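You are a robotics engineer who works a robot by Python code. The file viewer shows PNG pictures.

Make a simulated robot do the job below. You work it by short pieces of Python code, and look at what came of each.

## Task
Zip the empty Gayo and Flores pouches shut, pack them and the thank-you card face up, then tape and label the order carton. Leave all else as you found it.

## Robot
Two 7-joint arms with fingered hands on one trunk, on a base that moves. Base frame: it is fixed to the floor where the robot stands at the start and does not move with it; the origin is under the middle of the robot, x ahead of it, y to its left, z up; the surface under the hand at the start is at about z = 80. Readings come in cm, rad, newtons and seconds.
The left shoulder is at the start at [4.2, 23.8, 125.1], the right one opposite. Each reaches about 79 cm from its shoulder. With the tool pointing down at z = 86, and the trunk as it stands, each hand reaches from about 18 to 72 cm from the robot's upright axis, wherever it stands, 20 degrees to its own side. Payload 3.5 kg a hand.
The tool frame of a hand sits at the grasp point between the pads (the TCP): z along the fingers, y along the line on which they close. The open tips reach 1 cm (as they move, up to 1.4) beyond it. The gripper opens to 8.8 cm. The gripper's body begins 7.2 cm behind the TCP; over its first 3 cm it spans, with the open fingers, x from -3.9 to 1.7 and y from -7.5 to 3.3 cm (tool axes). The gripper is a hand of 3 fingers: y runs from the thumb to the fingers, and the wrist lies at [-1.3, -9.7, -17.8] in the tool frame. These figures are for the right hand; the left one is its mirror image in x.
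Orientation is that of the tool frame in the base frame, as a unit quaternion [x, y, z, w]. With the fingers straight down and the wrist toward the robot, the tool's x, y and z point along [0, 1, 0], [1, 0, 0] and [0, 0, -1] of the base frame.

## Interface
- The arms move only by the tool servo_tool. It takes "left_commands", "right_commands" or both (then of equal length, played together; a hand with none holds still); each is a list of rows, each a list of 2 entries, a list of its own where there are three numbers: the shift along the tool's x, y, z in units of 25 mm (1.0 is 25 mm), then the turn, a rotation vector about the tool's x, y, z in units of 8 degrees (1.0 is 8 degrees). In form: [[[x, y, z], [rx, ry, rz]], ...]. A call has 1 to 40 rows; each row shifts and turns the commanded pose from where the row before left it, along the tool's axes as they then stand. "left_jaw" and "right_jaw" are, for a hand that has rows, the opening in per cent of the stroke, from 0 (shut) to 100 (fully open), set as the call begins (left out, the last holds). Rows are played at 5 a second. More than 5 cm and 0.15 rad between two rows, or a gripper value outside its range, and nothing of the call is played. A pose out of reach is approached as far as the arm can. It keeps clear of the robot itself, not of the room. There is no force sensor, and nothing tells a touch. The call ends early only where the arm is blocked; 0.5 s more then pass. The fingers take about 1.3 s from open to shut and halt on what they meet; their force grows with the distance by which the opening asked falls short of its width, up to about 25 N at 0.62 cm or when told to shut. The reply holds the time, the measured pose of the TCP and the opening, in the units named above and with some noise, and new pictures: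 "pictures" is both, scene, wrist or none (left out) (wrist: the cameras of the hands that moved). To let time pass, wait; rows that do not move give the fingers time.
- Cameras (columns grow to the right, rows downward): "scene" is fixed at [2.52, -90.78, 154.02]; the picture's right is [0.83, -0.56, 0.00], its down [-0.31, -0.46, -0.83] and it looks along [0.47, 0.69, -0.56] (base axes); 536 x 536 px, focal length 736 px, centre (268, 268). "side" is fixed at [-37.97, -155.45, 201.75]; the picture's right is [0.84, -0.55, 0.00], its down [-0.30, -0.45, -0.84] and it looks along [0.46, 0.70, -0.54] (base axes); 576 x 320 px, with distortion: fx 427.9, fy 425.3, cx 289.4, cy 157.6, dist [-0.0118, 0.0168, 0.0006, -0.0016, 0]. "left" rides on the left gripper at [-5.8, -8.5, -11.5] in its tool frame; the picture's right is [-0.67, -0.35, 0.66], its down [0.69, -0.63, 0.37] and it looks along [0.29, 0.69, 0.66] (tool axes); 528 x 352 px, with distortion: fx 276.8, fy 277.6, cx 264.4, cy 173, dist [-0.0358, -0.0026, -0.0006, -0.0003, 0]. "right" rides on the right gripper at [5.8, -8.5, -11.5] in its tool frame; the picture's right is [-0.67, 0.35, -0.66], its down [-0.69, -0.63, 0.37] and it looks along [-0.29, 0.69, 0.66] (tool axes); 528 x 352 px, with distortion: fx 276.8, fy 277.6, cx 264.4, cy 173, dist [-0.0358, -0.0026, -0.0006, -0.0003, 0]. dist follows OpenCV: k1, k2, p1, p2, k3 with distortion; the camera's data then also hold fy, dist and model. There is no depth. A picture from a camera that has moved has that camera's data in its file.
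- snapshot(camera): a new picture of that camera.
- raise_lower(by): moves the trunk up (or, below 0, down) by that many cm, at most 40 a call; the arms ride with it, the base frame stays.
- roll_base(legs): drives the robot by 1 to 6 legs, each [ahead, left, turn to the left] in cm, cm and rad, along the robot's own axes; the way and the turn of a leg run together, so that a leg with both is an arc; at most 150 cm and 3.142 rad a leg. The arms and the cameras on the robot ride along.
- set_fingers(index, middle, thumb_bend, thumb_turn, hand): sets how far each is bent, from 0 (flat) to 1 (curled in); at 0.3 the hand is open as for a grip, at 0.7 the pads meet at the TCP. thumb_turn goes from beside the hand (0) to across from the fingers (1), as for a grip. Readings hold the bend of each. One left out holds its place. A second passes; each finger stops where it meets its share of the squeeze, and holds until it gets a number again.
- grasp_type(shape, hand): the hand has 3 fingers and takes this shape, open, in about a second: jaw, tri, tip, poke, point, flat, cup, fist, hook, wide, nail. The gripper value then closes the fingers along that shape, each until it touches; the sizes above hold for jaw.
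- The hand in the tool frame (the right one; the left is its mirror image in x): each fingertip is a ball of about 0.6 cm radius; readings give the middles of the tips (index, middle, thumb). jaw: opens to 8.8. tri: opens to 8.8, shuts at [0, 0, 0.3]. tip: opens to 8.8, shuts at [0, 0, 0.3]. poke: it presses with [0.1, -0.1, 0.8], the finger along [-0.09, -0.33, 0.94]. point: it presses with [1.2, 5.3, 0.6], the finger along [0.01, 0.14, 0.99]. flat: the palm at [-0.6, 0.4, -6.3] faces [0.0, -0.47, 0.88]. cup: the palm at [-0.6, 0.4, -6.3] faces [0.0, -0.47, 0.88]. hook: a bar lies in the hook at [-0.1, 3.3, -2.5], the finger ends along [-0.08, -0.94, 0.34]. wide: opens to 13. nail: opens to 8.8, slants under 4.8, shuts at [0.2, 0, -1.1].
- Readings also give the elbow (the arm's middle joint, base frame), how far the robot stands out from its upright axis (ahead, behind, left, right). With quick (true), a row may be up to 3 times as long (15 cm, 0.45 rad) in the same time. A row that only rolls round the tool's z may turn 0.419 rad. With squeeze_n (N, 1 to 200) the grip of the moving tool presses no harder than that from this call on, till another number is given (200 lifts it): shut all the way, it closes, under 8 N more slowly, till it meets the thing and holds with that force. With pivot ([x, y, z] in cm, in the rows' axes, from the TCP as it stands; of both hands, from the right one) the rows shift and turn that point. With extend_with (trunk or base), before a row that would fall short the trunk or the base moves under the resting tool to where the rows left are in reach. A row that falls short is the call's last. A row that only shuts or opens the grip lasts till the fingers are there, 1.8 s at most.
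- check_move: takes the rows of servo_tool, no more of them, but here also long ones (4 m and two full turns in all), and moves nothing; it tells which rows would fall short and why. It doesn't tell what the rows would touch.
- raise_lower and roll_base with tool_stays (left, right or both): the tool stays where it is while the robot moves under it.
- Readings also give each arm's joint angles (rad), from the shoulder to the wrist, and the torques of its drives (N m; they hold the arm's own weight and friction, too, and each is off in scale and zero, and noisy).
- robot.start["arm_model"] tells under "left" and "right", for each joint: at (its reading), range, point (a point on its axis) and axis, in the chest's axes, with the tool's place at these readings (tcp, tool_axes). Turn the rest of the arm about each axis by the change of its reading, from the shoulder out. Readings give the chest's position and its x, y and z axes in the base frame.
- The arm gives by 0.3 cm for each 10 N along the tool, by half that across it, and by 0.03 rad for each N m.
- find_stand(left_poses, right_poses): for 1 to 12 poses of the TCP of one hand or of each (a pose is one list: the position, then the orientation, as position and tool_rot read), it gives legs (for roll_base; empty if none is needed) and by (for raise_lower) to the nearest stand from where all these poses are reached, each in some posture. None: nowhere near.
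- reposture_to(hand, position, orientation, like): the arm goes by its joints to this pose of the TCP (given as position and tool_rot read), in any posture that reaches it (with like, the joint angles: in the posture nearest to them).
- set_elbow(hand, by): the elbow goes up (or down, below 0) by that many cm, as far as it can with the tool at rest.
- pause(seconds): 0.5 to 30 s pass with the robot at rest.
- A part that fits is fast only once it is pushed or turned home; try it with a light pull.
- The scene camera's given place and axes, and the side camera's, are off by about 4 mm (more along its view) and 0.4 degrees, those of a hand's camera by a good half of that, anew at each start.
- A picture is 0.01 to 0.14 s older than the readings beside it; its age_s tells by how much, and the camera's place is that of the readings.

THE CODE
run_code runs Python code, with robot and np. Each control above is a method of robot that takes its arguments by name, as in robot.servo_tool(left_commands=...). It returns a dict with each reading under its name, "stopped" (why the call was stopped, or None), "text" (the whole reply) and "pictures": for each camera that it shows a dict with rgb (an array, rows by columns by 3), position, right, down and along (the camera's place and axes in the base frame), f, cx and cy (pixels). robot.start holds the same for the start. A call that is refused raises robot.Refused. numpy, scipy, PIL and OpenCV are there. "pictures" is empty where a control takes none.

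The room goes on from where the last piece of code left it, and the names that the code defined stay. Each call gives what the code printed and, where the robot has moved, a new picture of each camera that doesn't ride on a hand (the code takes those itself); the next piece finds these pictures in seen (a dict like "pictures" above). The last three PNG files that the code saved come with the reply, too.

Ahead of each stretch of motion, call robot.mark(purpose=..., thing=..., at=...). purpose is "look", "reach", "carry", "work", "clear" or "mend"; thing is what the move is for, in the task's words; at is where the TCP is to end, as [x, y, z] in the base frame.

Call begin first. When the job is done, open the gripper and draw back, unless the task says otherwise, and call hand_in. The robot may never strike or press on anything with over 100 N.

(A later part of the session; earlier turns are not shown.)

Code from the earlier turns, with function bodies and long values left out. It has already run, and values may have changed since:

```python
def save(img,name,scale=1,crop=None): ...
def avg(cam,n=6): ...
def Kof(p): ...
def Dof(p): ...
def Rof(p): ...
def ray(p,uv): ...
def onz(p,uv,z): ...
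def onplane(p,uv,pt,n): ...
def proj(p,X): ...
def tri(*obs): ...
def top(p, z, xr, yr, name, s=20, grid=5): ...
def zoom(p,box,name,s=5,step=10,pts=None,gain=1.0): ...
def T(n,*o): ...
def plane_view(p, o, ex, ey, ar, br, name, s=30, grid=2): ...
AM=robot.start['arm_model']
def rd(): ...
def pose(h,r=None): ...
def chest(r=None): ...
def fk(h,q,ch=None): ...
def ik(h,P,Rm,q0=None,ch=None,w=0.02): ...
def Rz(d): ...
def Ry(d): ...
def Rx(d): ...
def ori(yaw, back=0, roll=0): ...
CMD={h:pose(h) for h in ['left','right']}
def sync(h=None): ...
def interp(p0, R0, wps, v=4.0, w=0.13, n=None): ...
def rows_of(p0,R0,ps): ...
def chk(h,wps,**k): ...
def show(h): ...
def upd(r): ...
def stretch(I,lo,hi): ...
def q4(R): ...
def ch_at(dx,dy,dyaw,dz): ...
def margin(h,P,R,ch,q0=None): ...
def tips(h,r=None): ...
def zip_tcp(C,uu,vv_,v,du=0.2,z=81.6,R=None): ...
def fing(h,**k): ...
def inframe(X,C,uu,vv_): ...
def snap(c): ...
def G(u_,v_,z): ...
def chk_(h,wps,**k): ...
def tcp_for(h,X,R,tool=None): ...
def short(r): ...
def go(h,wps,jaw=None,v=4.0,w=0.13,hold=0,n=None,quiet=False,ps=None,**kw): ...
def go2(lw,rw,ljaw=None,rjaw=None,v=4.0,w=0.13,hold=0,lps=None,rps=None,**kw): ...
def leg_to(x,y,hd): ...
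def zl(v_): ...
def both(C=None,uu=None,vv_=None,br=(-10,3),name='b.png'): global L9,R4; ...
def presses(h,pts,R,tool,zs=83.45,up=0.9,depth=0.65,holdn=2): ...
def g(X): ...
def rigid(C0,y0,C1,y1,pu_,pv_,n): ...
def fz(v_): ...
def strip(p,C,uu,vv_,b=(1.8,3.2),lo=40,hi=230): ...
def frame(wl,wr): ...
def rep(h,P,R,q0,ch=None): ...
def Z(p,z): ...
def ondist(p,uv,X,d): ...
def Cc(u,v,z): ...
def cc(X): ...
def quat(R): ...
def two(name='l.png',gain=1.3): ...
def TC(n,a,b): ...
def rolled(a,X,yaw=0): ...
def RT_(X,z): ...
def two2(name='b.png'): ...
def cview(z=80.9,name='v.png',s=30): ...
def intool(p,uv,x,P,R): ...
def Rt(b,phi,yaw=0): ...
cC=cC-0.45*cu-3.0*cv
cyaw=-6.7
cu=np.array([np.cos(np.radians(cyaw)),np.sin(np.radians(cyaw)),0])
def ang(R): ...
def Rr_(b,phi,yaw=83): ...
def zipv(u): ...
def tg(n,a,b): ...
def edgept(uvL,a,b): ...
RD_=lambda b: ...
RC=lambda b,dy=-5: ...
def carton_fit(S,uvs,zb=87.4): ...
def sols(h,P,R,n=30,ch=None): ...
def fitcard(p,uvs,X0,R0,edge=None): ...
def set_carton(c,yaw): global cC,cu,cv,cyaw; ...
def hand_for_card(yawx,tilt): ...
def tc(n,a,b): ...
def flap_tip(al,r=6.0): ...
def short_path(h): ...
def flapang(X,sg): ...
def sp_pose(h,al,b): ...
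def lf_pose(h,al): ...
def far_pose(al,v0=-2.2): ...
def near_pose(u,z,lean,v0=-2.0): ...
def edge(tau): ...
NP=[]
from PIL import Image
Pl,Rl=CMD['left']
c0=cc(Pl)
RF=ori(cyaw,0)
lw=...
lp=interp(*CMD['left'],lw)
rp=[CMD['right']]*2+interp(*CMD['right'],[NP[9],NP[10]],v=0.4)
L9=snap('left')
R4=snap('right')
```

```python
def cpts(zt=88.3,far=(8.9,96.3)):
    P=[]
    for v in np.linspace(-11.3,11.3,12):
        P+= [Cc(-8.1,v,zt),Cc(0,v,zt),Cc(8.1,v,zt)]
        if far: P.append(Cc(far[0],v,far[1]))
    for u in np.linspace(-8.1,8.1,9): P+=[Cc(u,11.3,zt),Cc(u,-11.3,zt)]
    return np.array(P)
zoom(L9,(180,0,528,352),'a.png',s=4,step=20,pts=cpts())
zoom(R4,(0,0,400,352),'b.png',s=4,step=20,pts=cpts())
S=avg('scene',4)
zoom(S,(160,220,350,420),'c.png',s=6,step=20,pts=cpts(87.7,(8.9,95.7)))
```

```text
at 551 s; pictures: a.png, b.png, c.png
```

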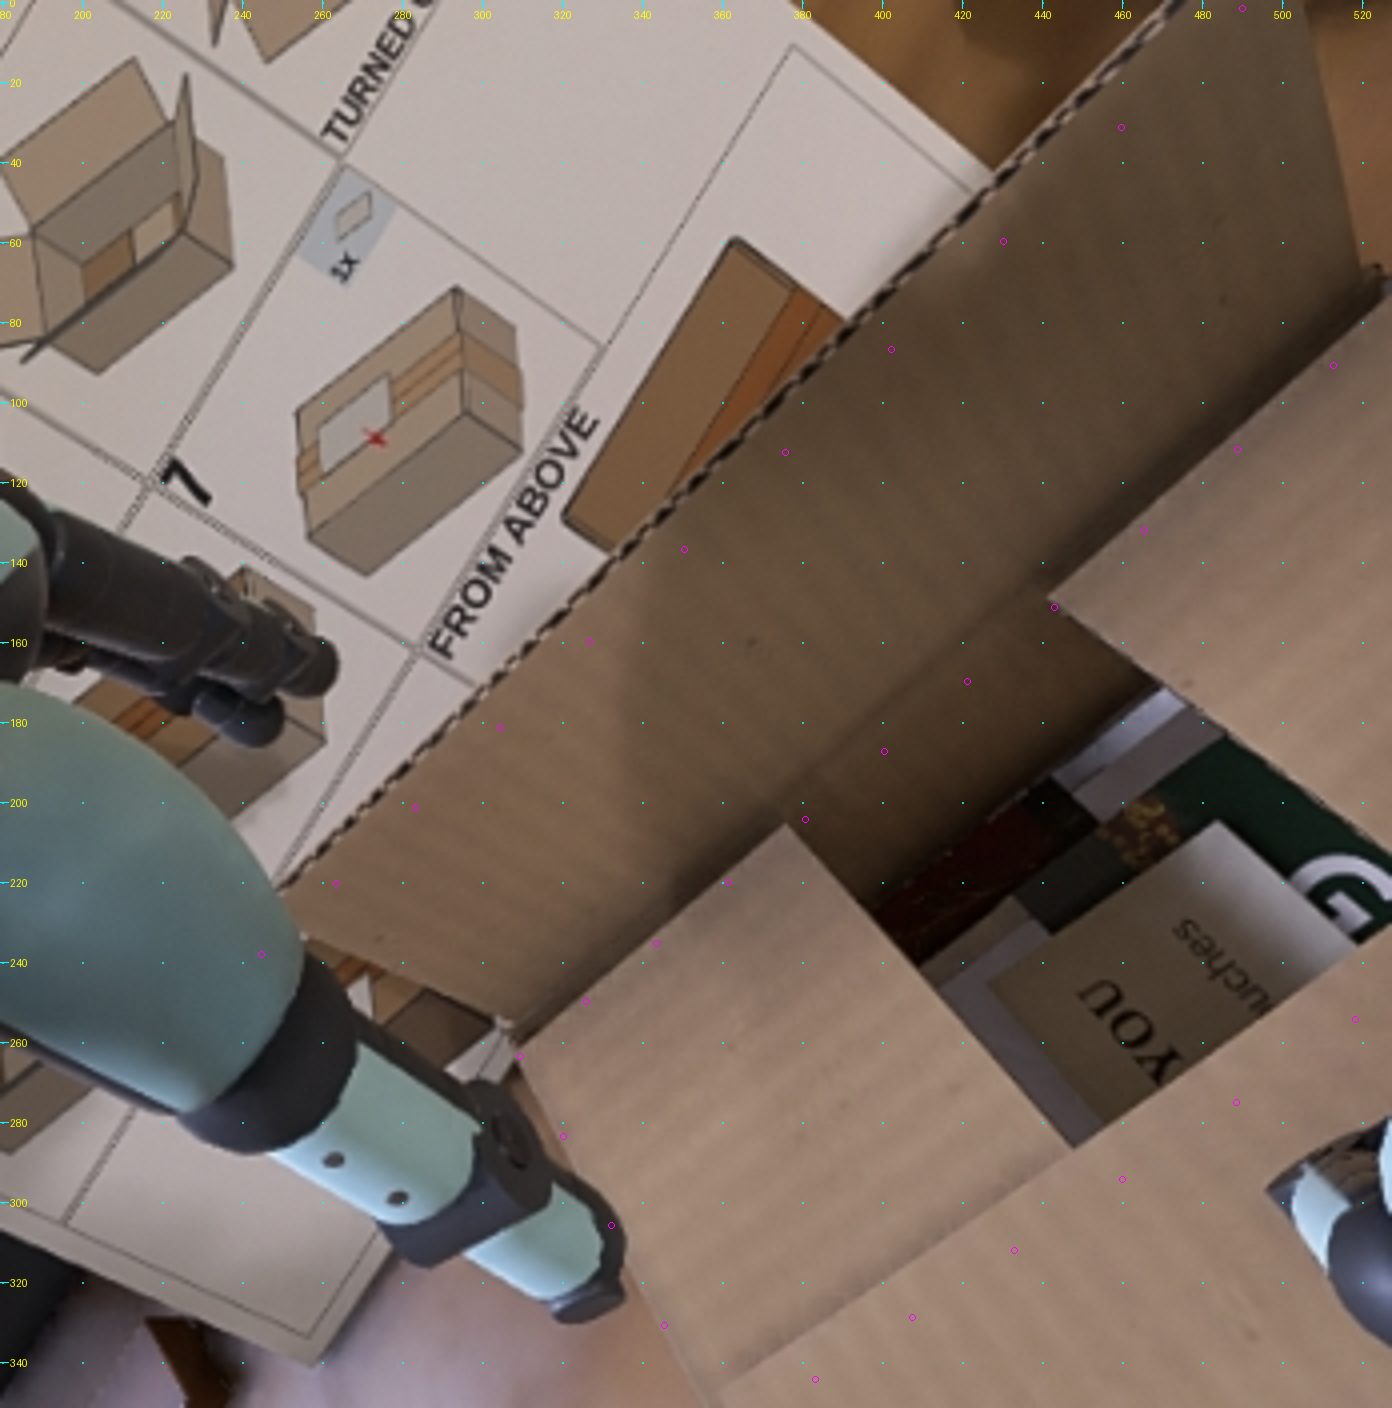

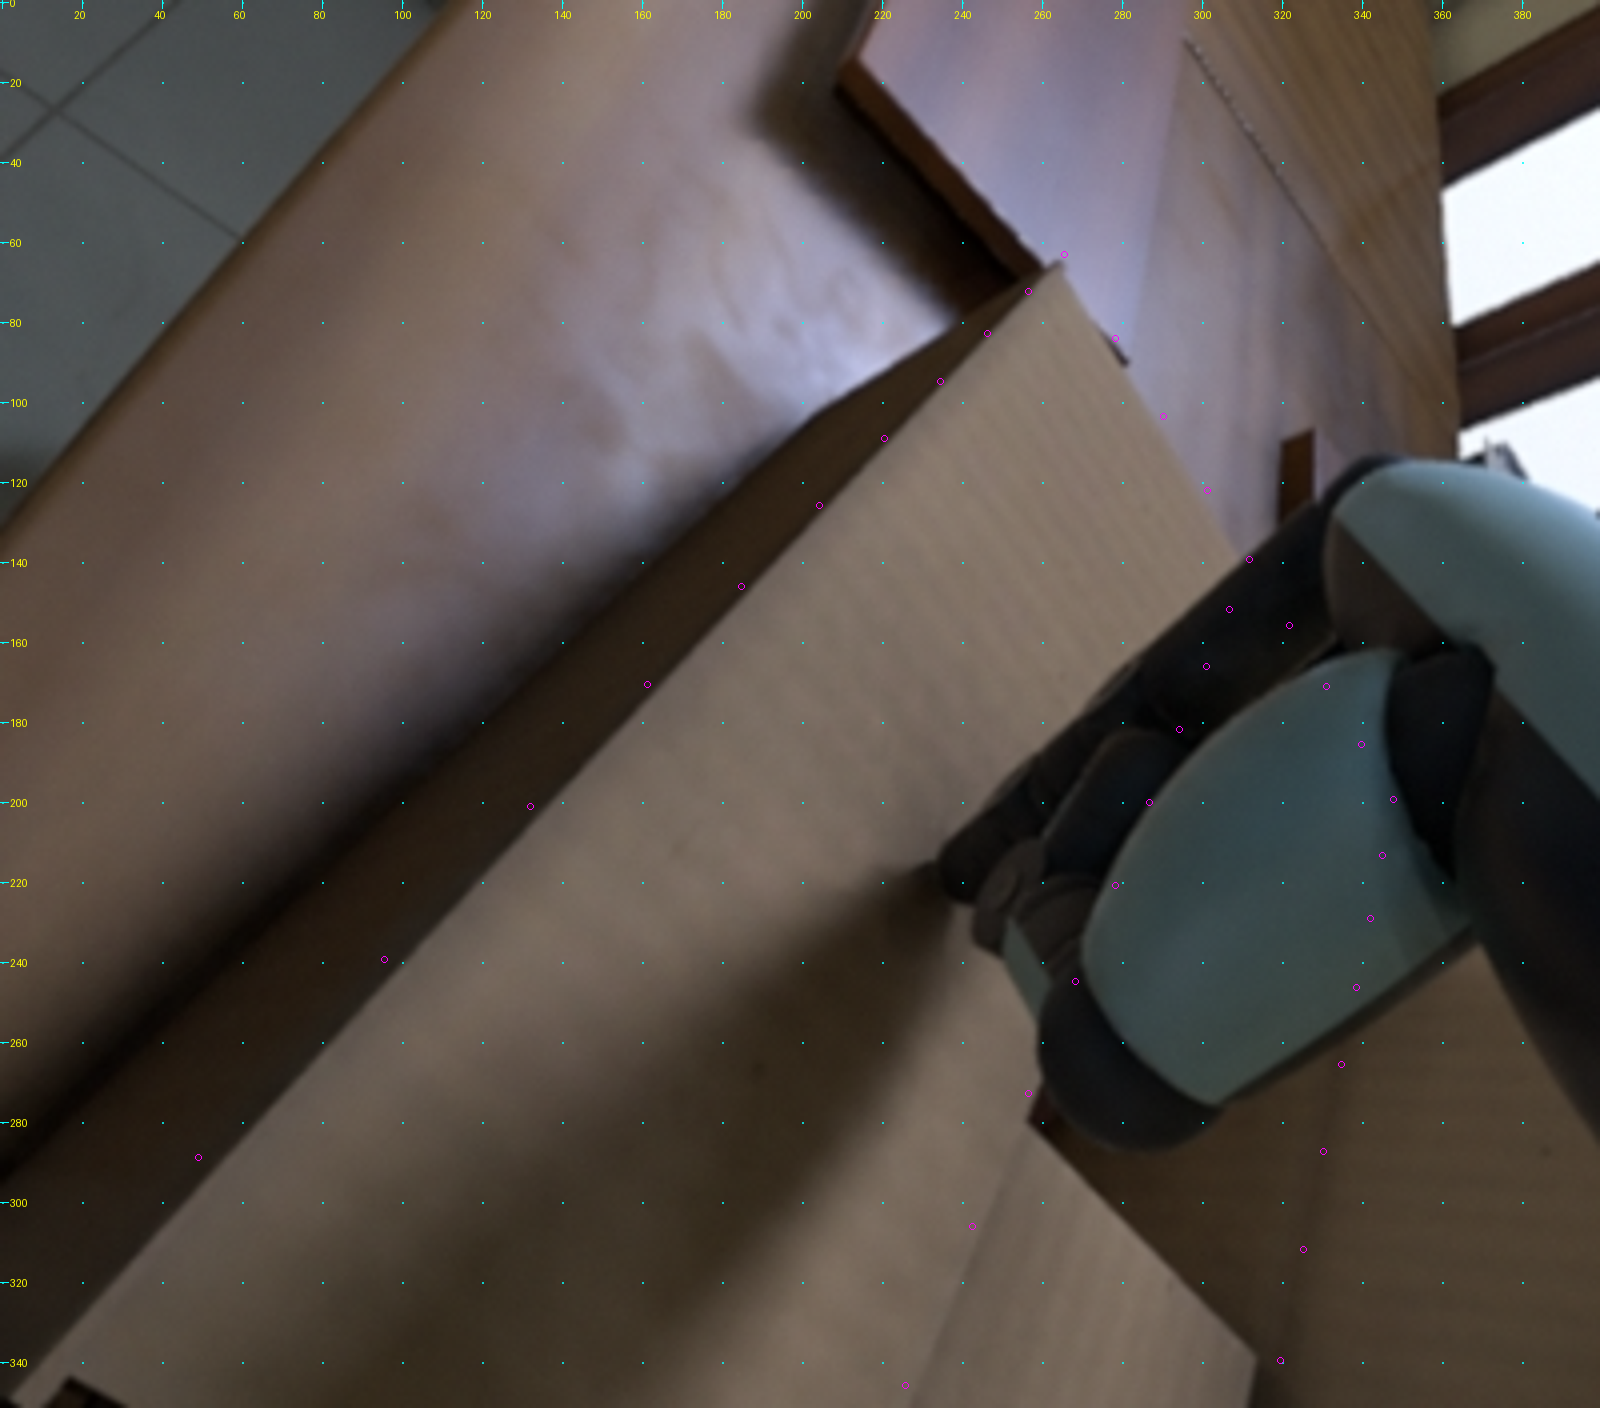

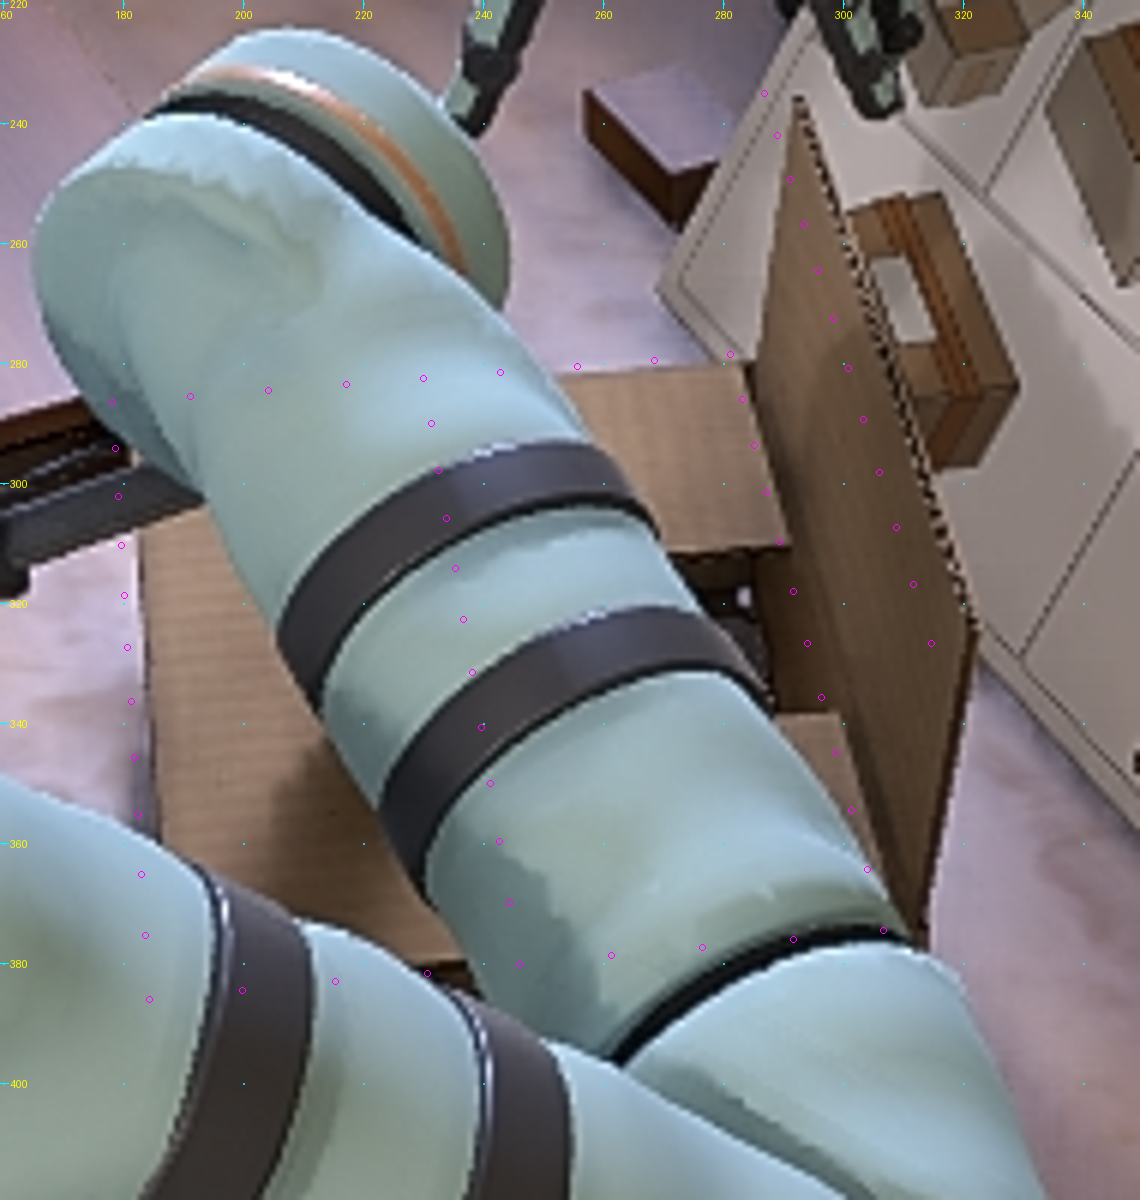

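```python
set_carton((cC+0.5*cu)[:2],cyaw)
for uv in [(292.5,235.5),(322,324)]: print(np.round(cc(onz(S,uv,95.75)),2))
for uv in [(250,221),(475,0)]: print(np.round(cc(onz(L9,uv,96.35)),2))
RF=ori(cyaw,0); TF=np.array([0.15,3.9,0.37]); V0=7.3
def far_pose(tau,r,extra=0.85):
    t=np.radians(tau); e=np.array([7.95,88.2])+r*np.array([-np.sin(t),np.cos(t)])+extra*np.array([np.cos(t),np.sin(t)])
    return (tcp_for('left',Cc(e[0],V0,e[1]),RF,TF),RF)
FP=[(tcp_for('left',Cc(11.2,V0,98.0),RF,TF),RF,2.0),far_pose(-10,6.8,1.9)+(1.6,)]+[far_pose(t,r)+(1.3,) for t,r in [(-8,6.8),(5,6.7),(20,6.3),(35,5.8),(50,5.2),(63,4.7)]]
for w in FP: print(np.round(cc(w[0]+RF@TF),2))
print(chk_('left',FP+[far_pose(90,4.05)]))
```

```text
[ 9.2  10.96 95.75]
[  9.4  -10.92  95.75]
[ 9.21 10.3  96.35]
[ 9.21 -9.09 96.35]
[11.2  7.3 98. ]
[11.    7.3  94.57]
[ 9.74  7.3  94.82]
[ 8.21  7.3  94.95]
[ 6.59  7.3  94.41]
[ 5.32  7.3  93.44]
[ 4.51  7.3  92.19]
[ 4.15  7.3  91.09]
every row is in reach
at 551 s; pictures: scene, side
```

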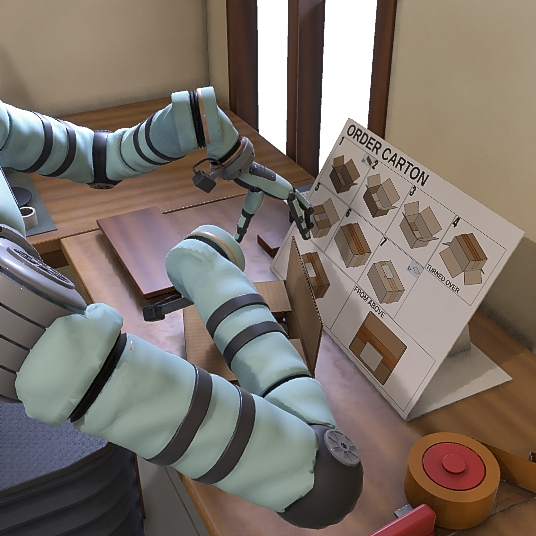

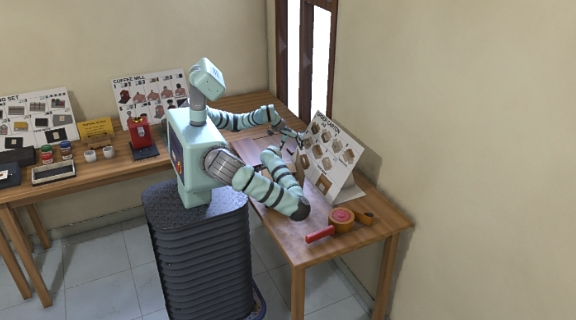

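```python
robot.mark(purpose='work',thing='order carton far long flap',at=[round(float(x),1) for x in far_pose(90,4.05)[0]])
Pr,Rr=CMD['right']
rp=interp(Pr,Rr,[(Pr-[0,0,0.55],Rr)],v=0.3)
lp=interp(*CMD['left'],FP)
print(len(lp))
r=go2(None,None,lps=lp,rps=rp,ljaw=76)
print('tip',np.round([cc(t) for t in tips('right')],2)); print('ltip',np.round([cc(t) for t in tips('left')],2))
L9=snap('left');R4=snap('right')
Image.fromarray(np.vstack([L9['rgb'],R4['rgb']])).resize((1056,1408)).save('w.png')
```

```text
15
left t 554.5 pos [ 49.87 -13.2   91.72] err [-0.    0.19  0.26] rot err deg [-0.15 -0.63 -0.06] w 6.56 bend [0.41, 0.4, 0.4, 0.99] tips [[-0.46, 3.81, 0.43], [0.91, 3.89, 0.36], [0.0, -4.05, 0.23]] 
  q [0.634, 0.637, -0.703, 2.292, 1.096, -1.991, 1.478] tq [6.11, 4.0, 1.82, 1.84, 0.27, -0.02, -0.04] elbow [35.81, 17.9, 98.14] stopped None
right t 554.5 pos [ 42.67 -19.83  89.31] err [0.11 0.16 0.58] rot err deg [ 0.25 -0.44  0.04] w 0.01 bend [0.71, 0.93, 1.0, 1.0] tips [[0.19, -0.01, 0.21], [-0.77, -0.35, -3.94], [0.55, -0.22, -3.45]] 
  q [0.871, 0.586, -1.075, 2.225, 1.068, -1.518, 0.75] tq [3.22, 2.83, -2.66, -0.89, 1.39, -0.91, -0.04] elbow [31.31, -55.23, 101.03] stopped None
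tip [[-3.46 -1.84 89.07]
 [-3.25 -2.21 93.32]
 [-4.46 -2.08 92.6 ]]
ltip [[ 3.98  6.86 91.33]
 [ 4.06  8.23 91.41]
 [-3.89  7.33 91.45]]
at 555 s; pictures: scene, side, w.png
```

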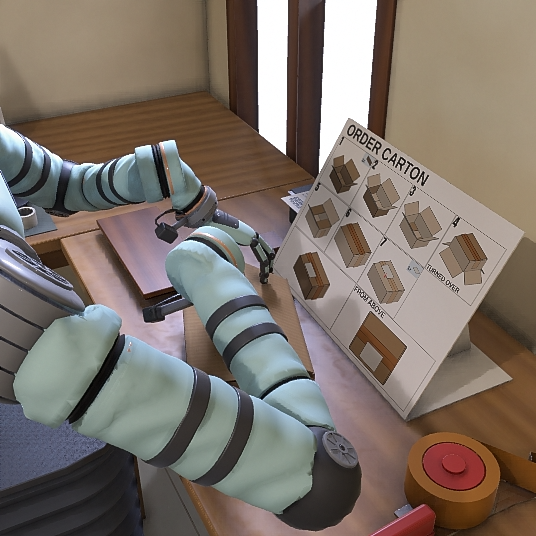

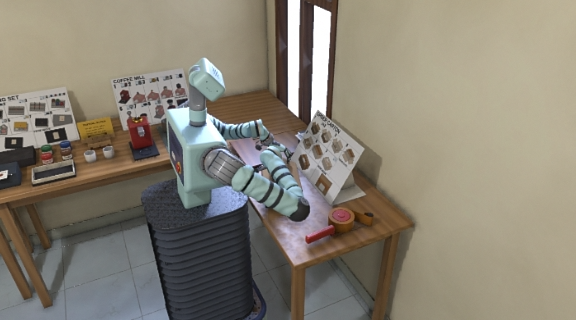

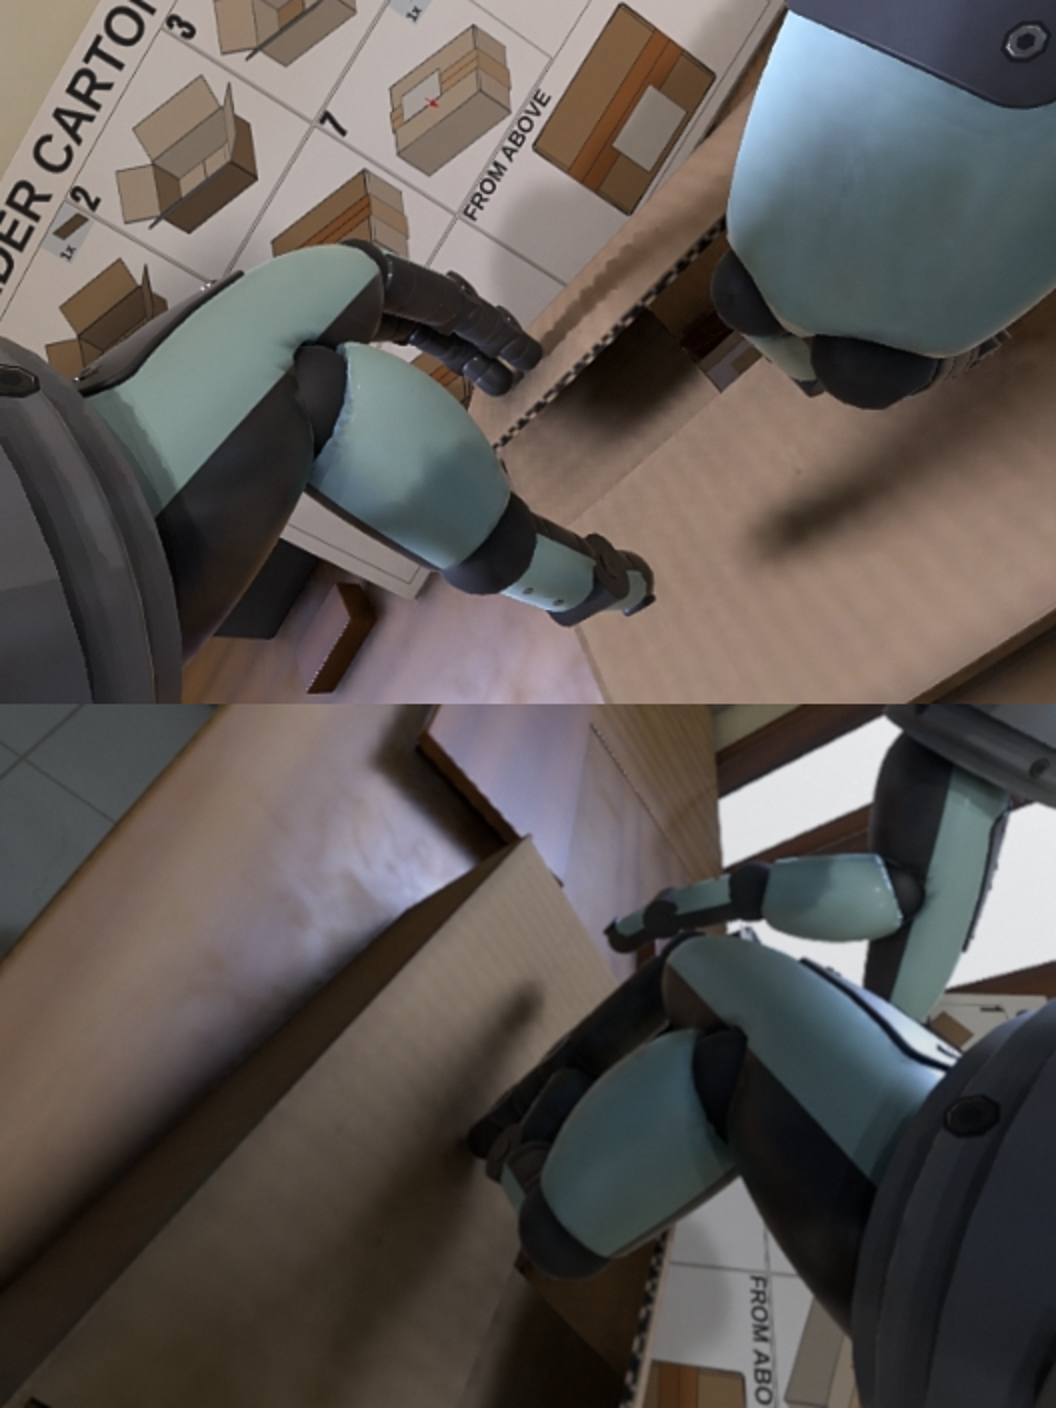

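```python
FP2=[far_pose(76,4.3)+(1.0,),far_pose(86,4.1)+(0.6,),far_pose(90,4.05,0.7)+(0.4,)]
r=go('left',FP2)
show('right')
print('tip',np.round([cc(t) for t in tips('right')],2)); print('ltip',np.round([cc(t) for t in tips('left')],2))
L9=snap('left');R4=snap('right')
Image.fromarray(np.vstack([L9['rgb'],R4['rgb']])).resize((1056,1408)).save('w.png')
```

```text
left t 556.2 pos [ 49.49 -13.07  89.29] err [-0.16  0.21  0.02] rot err deg [-0.11 -0.47 -0.06] w 6.62 bend [0.39, 0.41, 0.4, 0.99] tips [[-0.45, 3.87, 0.4], [0.95, 3.81, 0.21], [0.0, -4.05, 0.23]] 
  q [0.585, 0.637, -0.735, 2.265, 1.0, -1.906, 1.426] tq [6.6, 2.95, 2.64, 1.87, -0.08, 0.11, 0.1] elbow [34.17, 18.48, 96.76] stopped None
right t 556.2 pos [ 42.65 -19.84  89.36] err [0.09 0.15 0.63] rot err deg [ 0.35 -0.58 -0.06] w 0.01 bend [0.71, 0.93, 1.0, 1.0] tips [[0.17, 0.03, 0.36], [-0.77, -0.35, -3.94], [0.55, -0.22, -3.45]] 
  q [0.871, 0.586, -1.075, 2.225, 1.068, -1.517, 0.749] tq [3.15, 2.52, -3.08, -1.12, 1.35, -0.81, -0.08] elbow [31.4, -55.34, 101.14] stopped None
tip [[-3.42 -1.81 88.98]
 [-3.27 -2.24 93.37]
 [-4.48 -2.1  92.65]]
ltip [[ 3.64  6.81 88.92]
 [ 3.58  8.21 89.11]
 [-4.28  7.27 89.03]]
at 556 s; pictures: scene, side, w.png
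```

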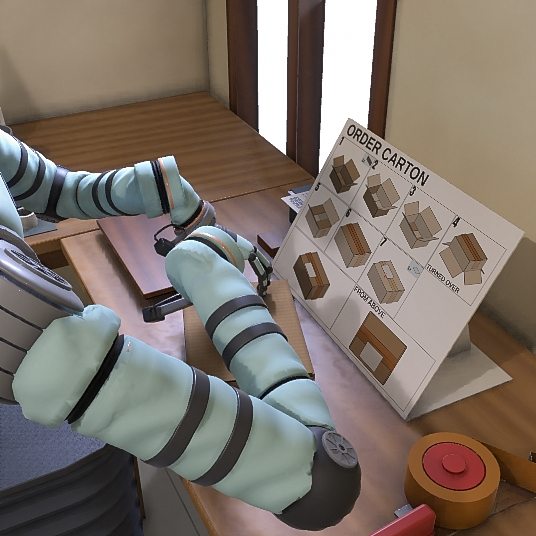

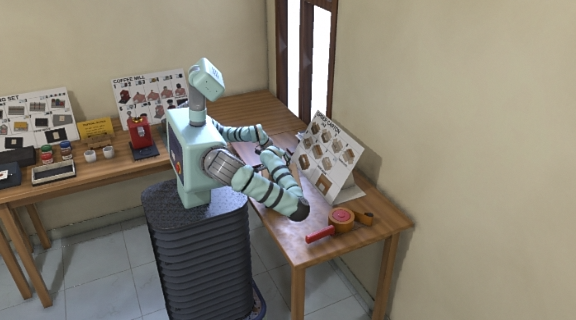

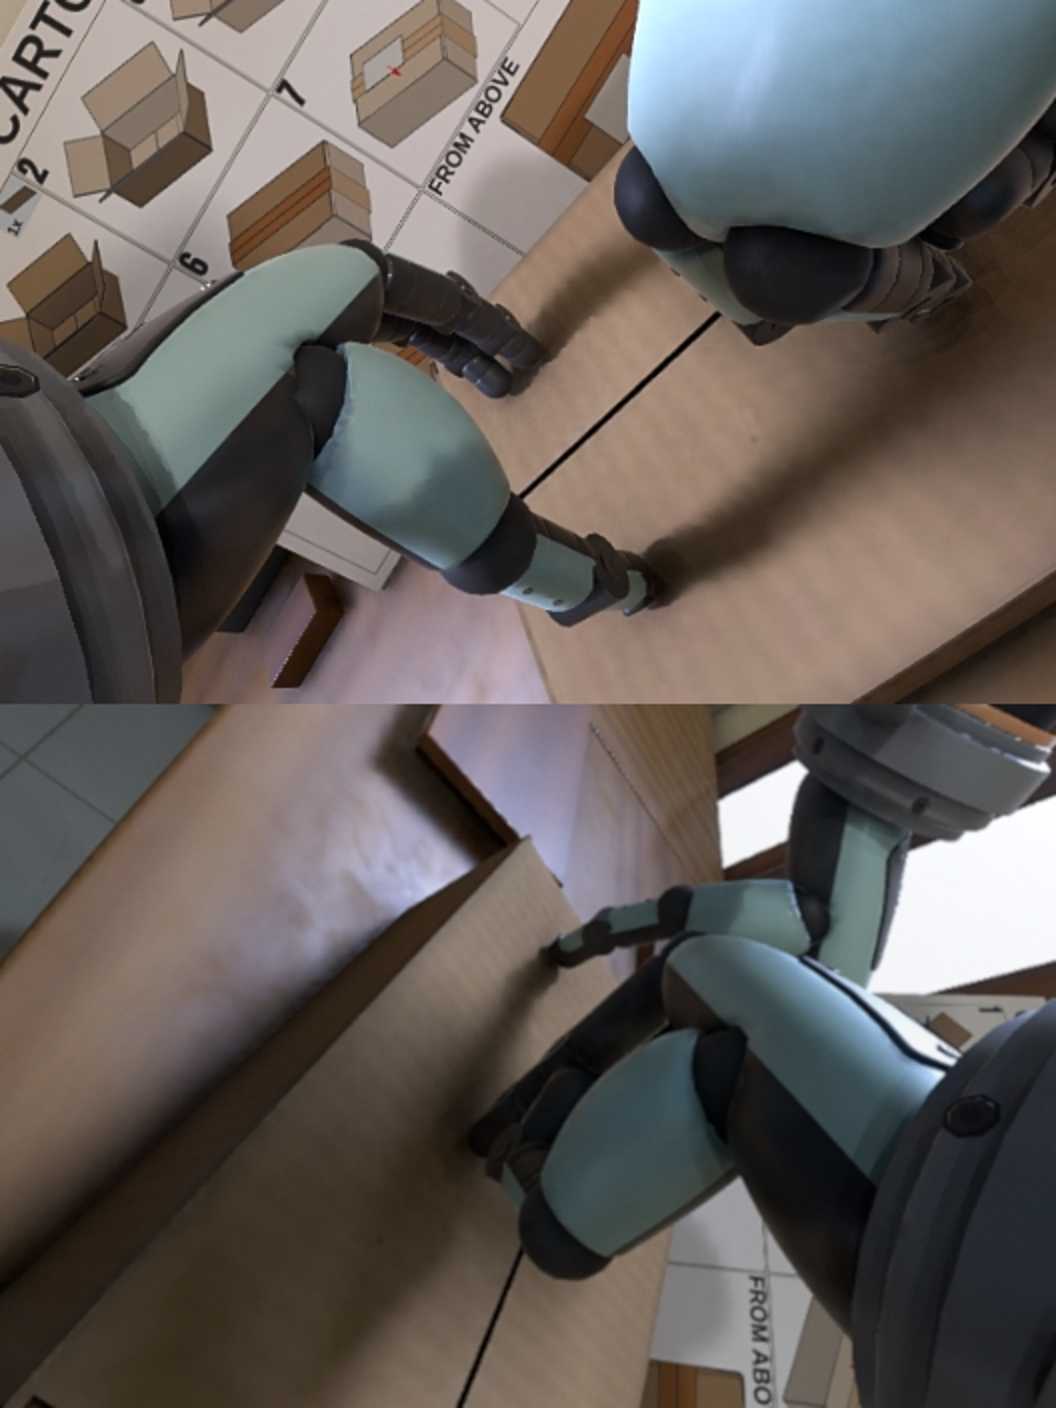

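```python
S=avg('scene',8); D=avg('side',10)
zoom(S,(350,410,536,536),'a.png',s=8,step=10,gain=1.5)
zoom(D,(290,190,400,260),'b.png',s=12,step=10,gain=1.3)
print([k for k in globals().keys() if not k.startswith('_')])
```

```text
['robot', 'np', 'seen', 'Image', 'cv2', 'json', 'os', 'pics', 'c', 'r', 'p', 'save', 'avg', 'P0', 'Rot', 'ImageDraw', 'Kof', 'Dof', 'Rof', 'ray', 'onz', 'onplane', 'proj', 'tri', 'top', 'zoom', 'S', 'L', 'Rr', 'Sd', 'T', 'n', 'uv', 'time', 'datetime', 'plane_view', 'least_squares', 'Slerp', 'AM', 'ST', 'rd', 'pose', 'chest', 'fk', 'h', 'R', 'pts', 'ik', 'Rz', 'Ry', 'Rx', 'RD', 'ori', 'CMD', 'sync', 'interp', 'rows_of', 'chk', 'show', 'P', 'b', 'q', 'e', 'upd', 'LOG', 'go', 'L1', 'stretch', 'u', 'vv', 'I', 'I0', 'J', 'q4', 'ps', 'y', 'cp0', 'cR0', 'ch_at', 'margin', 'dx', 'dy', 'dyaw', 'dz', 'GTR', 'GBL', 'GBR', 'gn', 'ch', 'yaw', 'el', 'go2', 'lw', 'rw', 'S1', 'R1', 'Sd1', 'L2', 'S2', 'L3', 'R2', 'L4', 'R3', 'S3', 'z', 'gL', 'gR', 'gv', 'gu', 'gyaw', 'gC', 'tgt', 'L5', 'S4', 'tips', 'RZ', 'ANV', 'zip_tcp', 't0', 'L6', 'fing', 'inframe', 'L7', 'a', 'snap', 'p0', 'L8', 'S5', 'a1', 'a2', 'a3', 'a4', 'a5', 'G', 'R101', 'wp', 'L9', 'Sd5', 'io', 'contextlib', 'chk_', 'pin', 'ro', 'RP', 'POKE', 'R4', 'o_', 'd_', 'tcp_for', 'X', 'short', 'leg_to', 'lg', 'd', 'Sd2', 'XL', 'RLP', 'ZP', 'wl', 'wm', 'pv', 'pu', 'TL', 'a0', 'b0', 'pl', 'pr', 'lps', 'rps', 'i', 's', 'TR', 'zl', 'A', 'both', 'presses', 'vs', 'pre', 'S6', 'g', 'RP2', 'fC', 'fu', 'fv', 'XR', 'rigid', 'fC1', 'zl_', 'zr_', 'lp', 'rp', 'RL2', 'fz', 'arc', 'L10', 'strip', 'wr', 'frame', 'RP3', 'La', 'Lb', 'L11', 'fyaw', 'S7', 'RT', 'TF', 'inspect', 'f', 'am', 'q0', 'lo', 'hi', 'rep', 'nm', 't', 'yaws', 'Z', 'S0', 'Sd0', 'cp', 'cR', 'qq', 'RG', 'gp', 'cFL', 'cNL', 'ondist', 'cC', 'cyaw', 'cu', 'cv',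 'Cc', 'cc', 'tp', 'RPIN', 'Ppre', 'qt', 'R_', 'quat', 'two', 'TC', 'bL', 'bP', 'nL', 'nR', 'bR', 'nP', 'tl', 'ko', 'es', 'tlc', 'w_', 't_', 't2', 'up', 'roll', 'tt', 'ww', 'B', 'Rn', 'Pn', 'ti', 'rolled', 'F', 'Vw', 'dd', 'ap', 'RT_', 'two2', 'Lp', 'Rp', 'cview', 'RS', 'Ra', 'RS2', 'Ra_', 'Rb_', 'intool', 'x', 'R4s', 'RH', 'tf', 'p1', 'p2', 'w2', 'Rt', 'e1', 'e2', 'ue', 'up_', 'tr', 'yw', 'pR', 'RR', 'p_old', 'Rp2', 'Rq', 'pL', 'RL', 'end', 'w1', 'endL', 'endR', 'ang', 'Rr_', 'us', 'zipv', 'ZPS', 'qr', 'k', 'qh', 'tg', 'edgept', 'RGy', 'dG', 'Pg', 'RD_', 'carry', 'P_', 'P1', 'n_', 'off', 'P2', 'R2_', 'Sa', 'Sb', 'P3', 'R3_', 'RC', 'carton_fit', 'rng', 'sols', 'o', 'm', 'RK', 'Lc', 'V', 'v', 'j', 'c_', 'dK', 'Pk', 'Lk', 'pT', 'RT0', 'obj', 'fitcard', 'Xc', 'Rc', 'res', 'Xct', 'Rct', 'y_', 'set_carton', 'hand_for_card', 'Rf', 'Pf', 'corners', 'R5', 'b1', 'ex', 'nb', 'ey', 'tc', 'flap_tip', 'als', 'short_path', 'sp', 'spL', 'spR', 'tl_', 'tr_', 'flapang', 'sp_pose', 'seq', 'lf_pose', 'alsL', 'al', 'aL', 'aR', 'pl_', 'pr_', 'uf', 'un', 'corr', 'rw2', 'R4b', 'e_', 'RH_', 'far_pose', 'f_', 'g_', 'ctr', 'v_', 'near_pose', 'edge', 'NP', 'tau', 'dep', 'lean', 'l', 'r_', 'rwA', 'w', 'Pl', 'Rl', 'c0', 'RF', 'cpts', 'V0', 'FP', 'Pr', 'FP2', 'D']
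at 556 s; pictures: a.png, b.png
```

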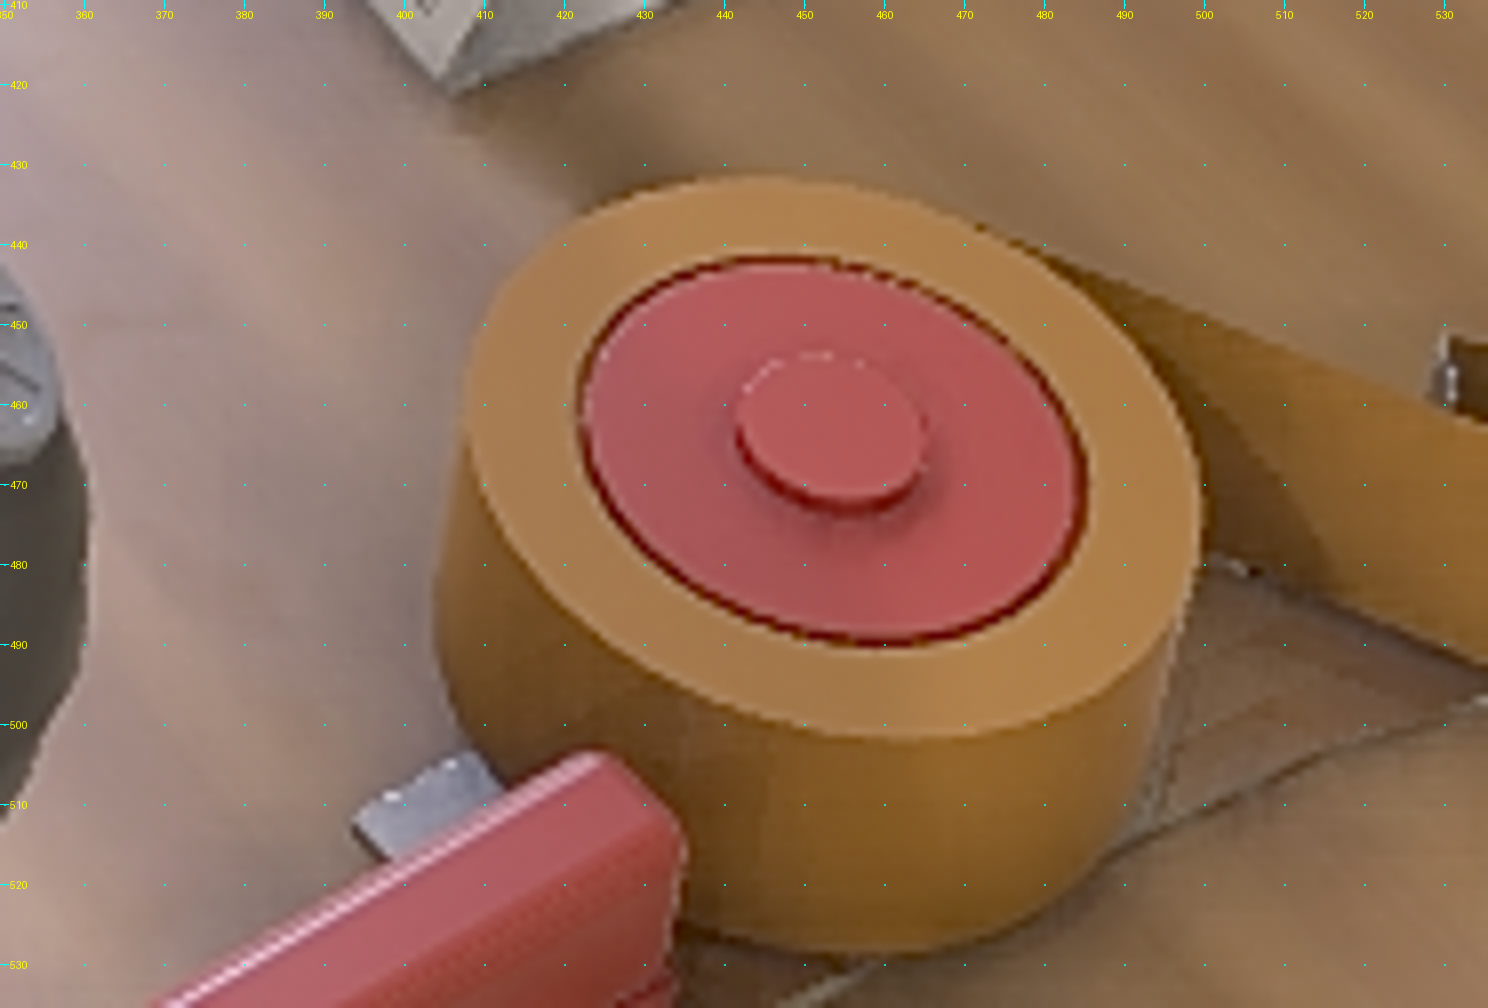

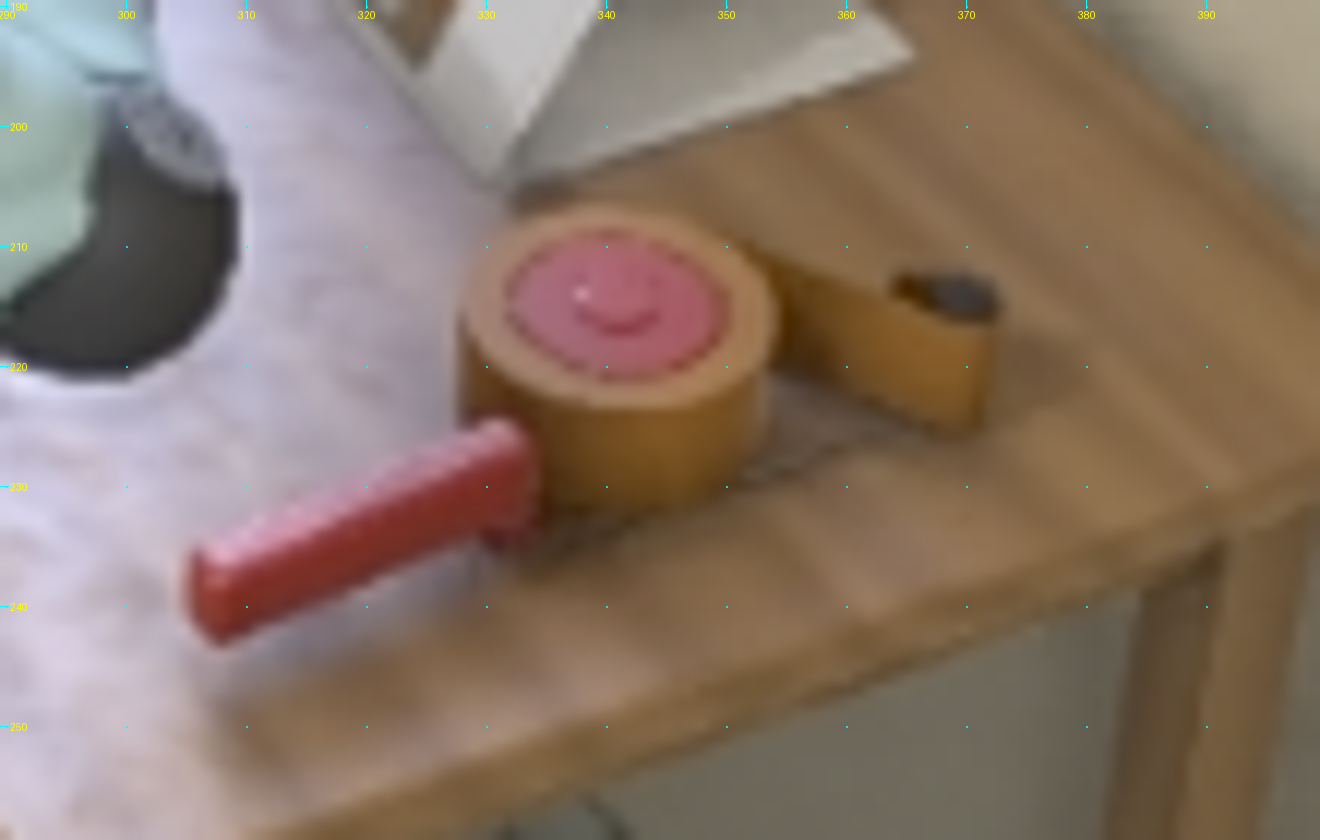

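```python
r=rd(); print({k:v for k,v in r.items() if k not in('pictures','text')})
print(AM['right'])
```

```text
{'stopped': None, 'time_s': 556.2, 'left_position': [49.49, -13.07, 89.29], 'left_tool_rot': [0.851, 0.525, 0.003, 0.003], 'left_width': 6.62, 'left_shape': 'jaw', 'left_bend': [0.39, 0.41, 0.4, 0.99], 'left_fingertips': [[-0.45, 3.87, 0.4], [0.95, 3.81, 0.21], [0.0, -4.05, 0.23]], 'left_joint angles': [0.585, 0.637, -0.735, 2.265, 1.0, -1.906, 1.426], 'left_joint torques': [6.6, 2.95, 2.64, 1.87, -0.08, 0.11, 0.1], 'left_elbow': [34.17, 18.48, 96.76], 'right_position': [42.65, -19.84, 89.36], 'right_tool_rot': [0.23, 0.969, -0.016, 0.089], 'right_width': 0.01, 'right_shape': 'poke', 'right_bend': [0.71, 0.93, 1.0, 1.0], 'right_fingertips': [[0.17, 0.03, 0.36], [-0.77, -0.35, -3.94], [0.55, -0.22, -3.45]], 'right_joint angles': [0.871, 0.586, -1.075, 2.225, 1.068, -1.517, 0.749], 'right_joint torques': [3.15, 2.52, -3.08, -1.12, 1.35, -0.81, -0.08], 'right_elbow': [31.4, -55.34, 101.14], "left joints allow a turn about the tool's z of": [5.236, -1.047], 'trunk travel left (down, up)': [-26.0, 19.4], 'robot x, y, heading': [8.59, -17.06, -0.127], 'stands out': [46.4, 25.5, 45.9, 41.3], 'chest position': [8.54, -17.1, 118.46], 'chest axes': [[0.9866, -0.1287, -0.1007], [0.1294, 0.9916, -0.0002], [0.0999, -0.0128, 0.9949]]}
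{'at': [0.3077, -0.12252, 0.08186, 2.31151, 0.79447, -2.42601, 0.8395], 'range': [[-1.15192, 2.96706], [-0.40143, 2.56563], [-2.56563, 2.56563], [0.03491, 2.51327], [-2.86234, 2.86234], [-2.86234, 2.86234], [-3.00197, 3.00197]], 'point': [[3.7, -17.31, 0.11], [4.3, -24.02, 0.2], [6.82, -22.8, -8.39], [15.46, -19.93, -27.62], [22.68, -20.4, -21.32], [32.79, -22.05, -4.8], [36.33, -22.05, -9.01]], 'axis': [[-0.0007, -0.9554, 0.2955], [-0.9524, -0.0895, -0.2915], [0.2784, 0.135, -0.9509], [0.0462, -0.9908, -0.1271], [0.5202, -0.0848, 0.8498], [0.8152, -0.5784, 0.0319], [0.6435, -0.0001, -0.7654]], 'slides': [False, False, False, False, False, False, False], 'tcp': [43.41, -20.78, -22.05], 'tool_axes': [[0.0, 1.0, 0.0], [0.9986, -0.0001, 0.0533], [0.0533, 0.0, -0.9986]]}
at 556 s; pictures: none, as the robot has not moved
```

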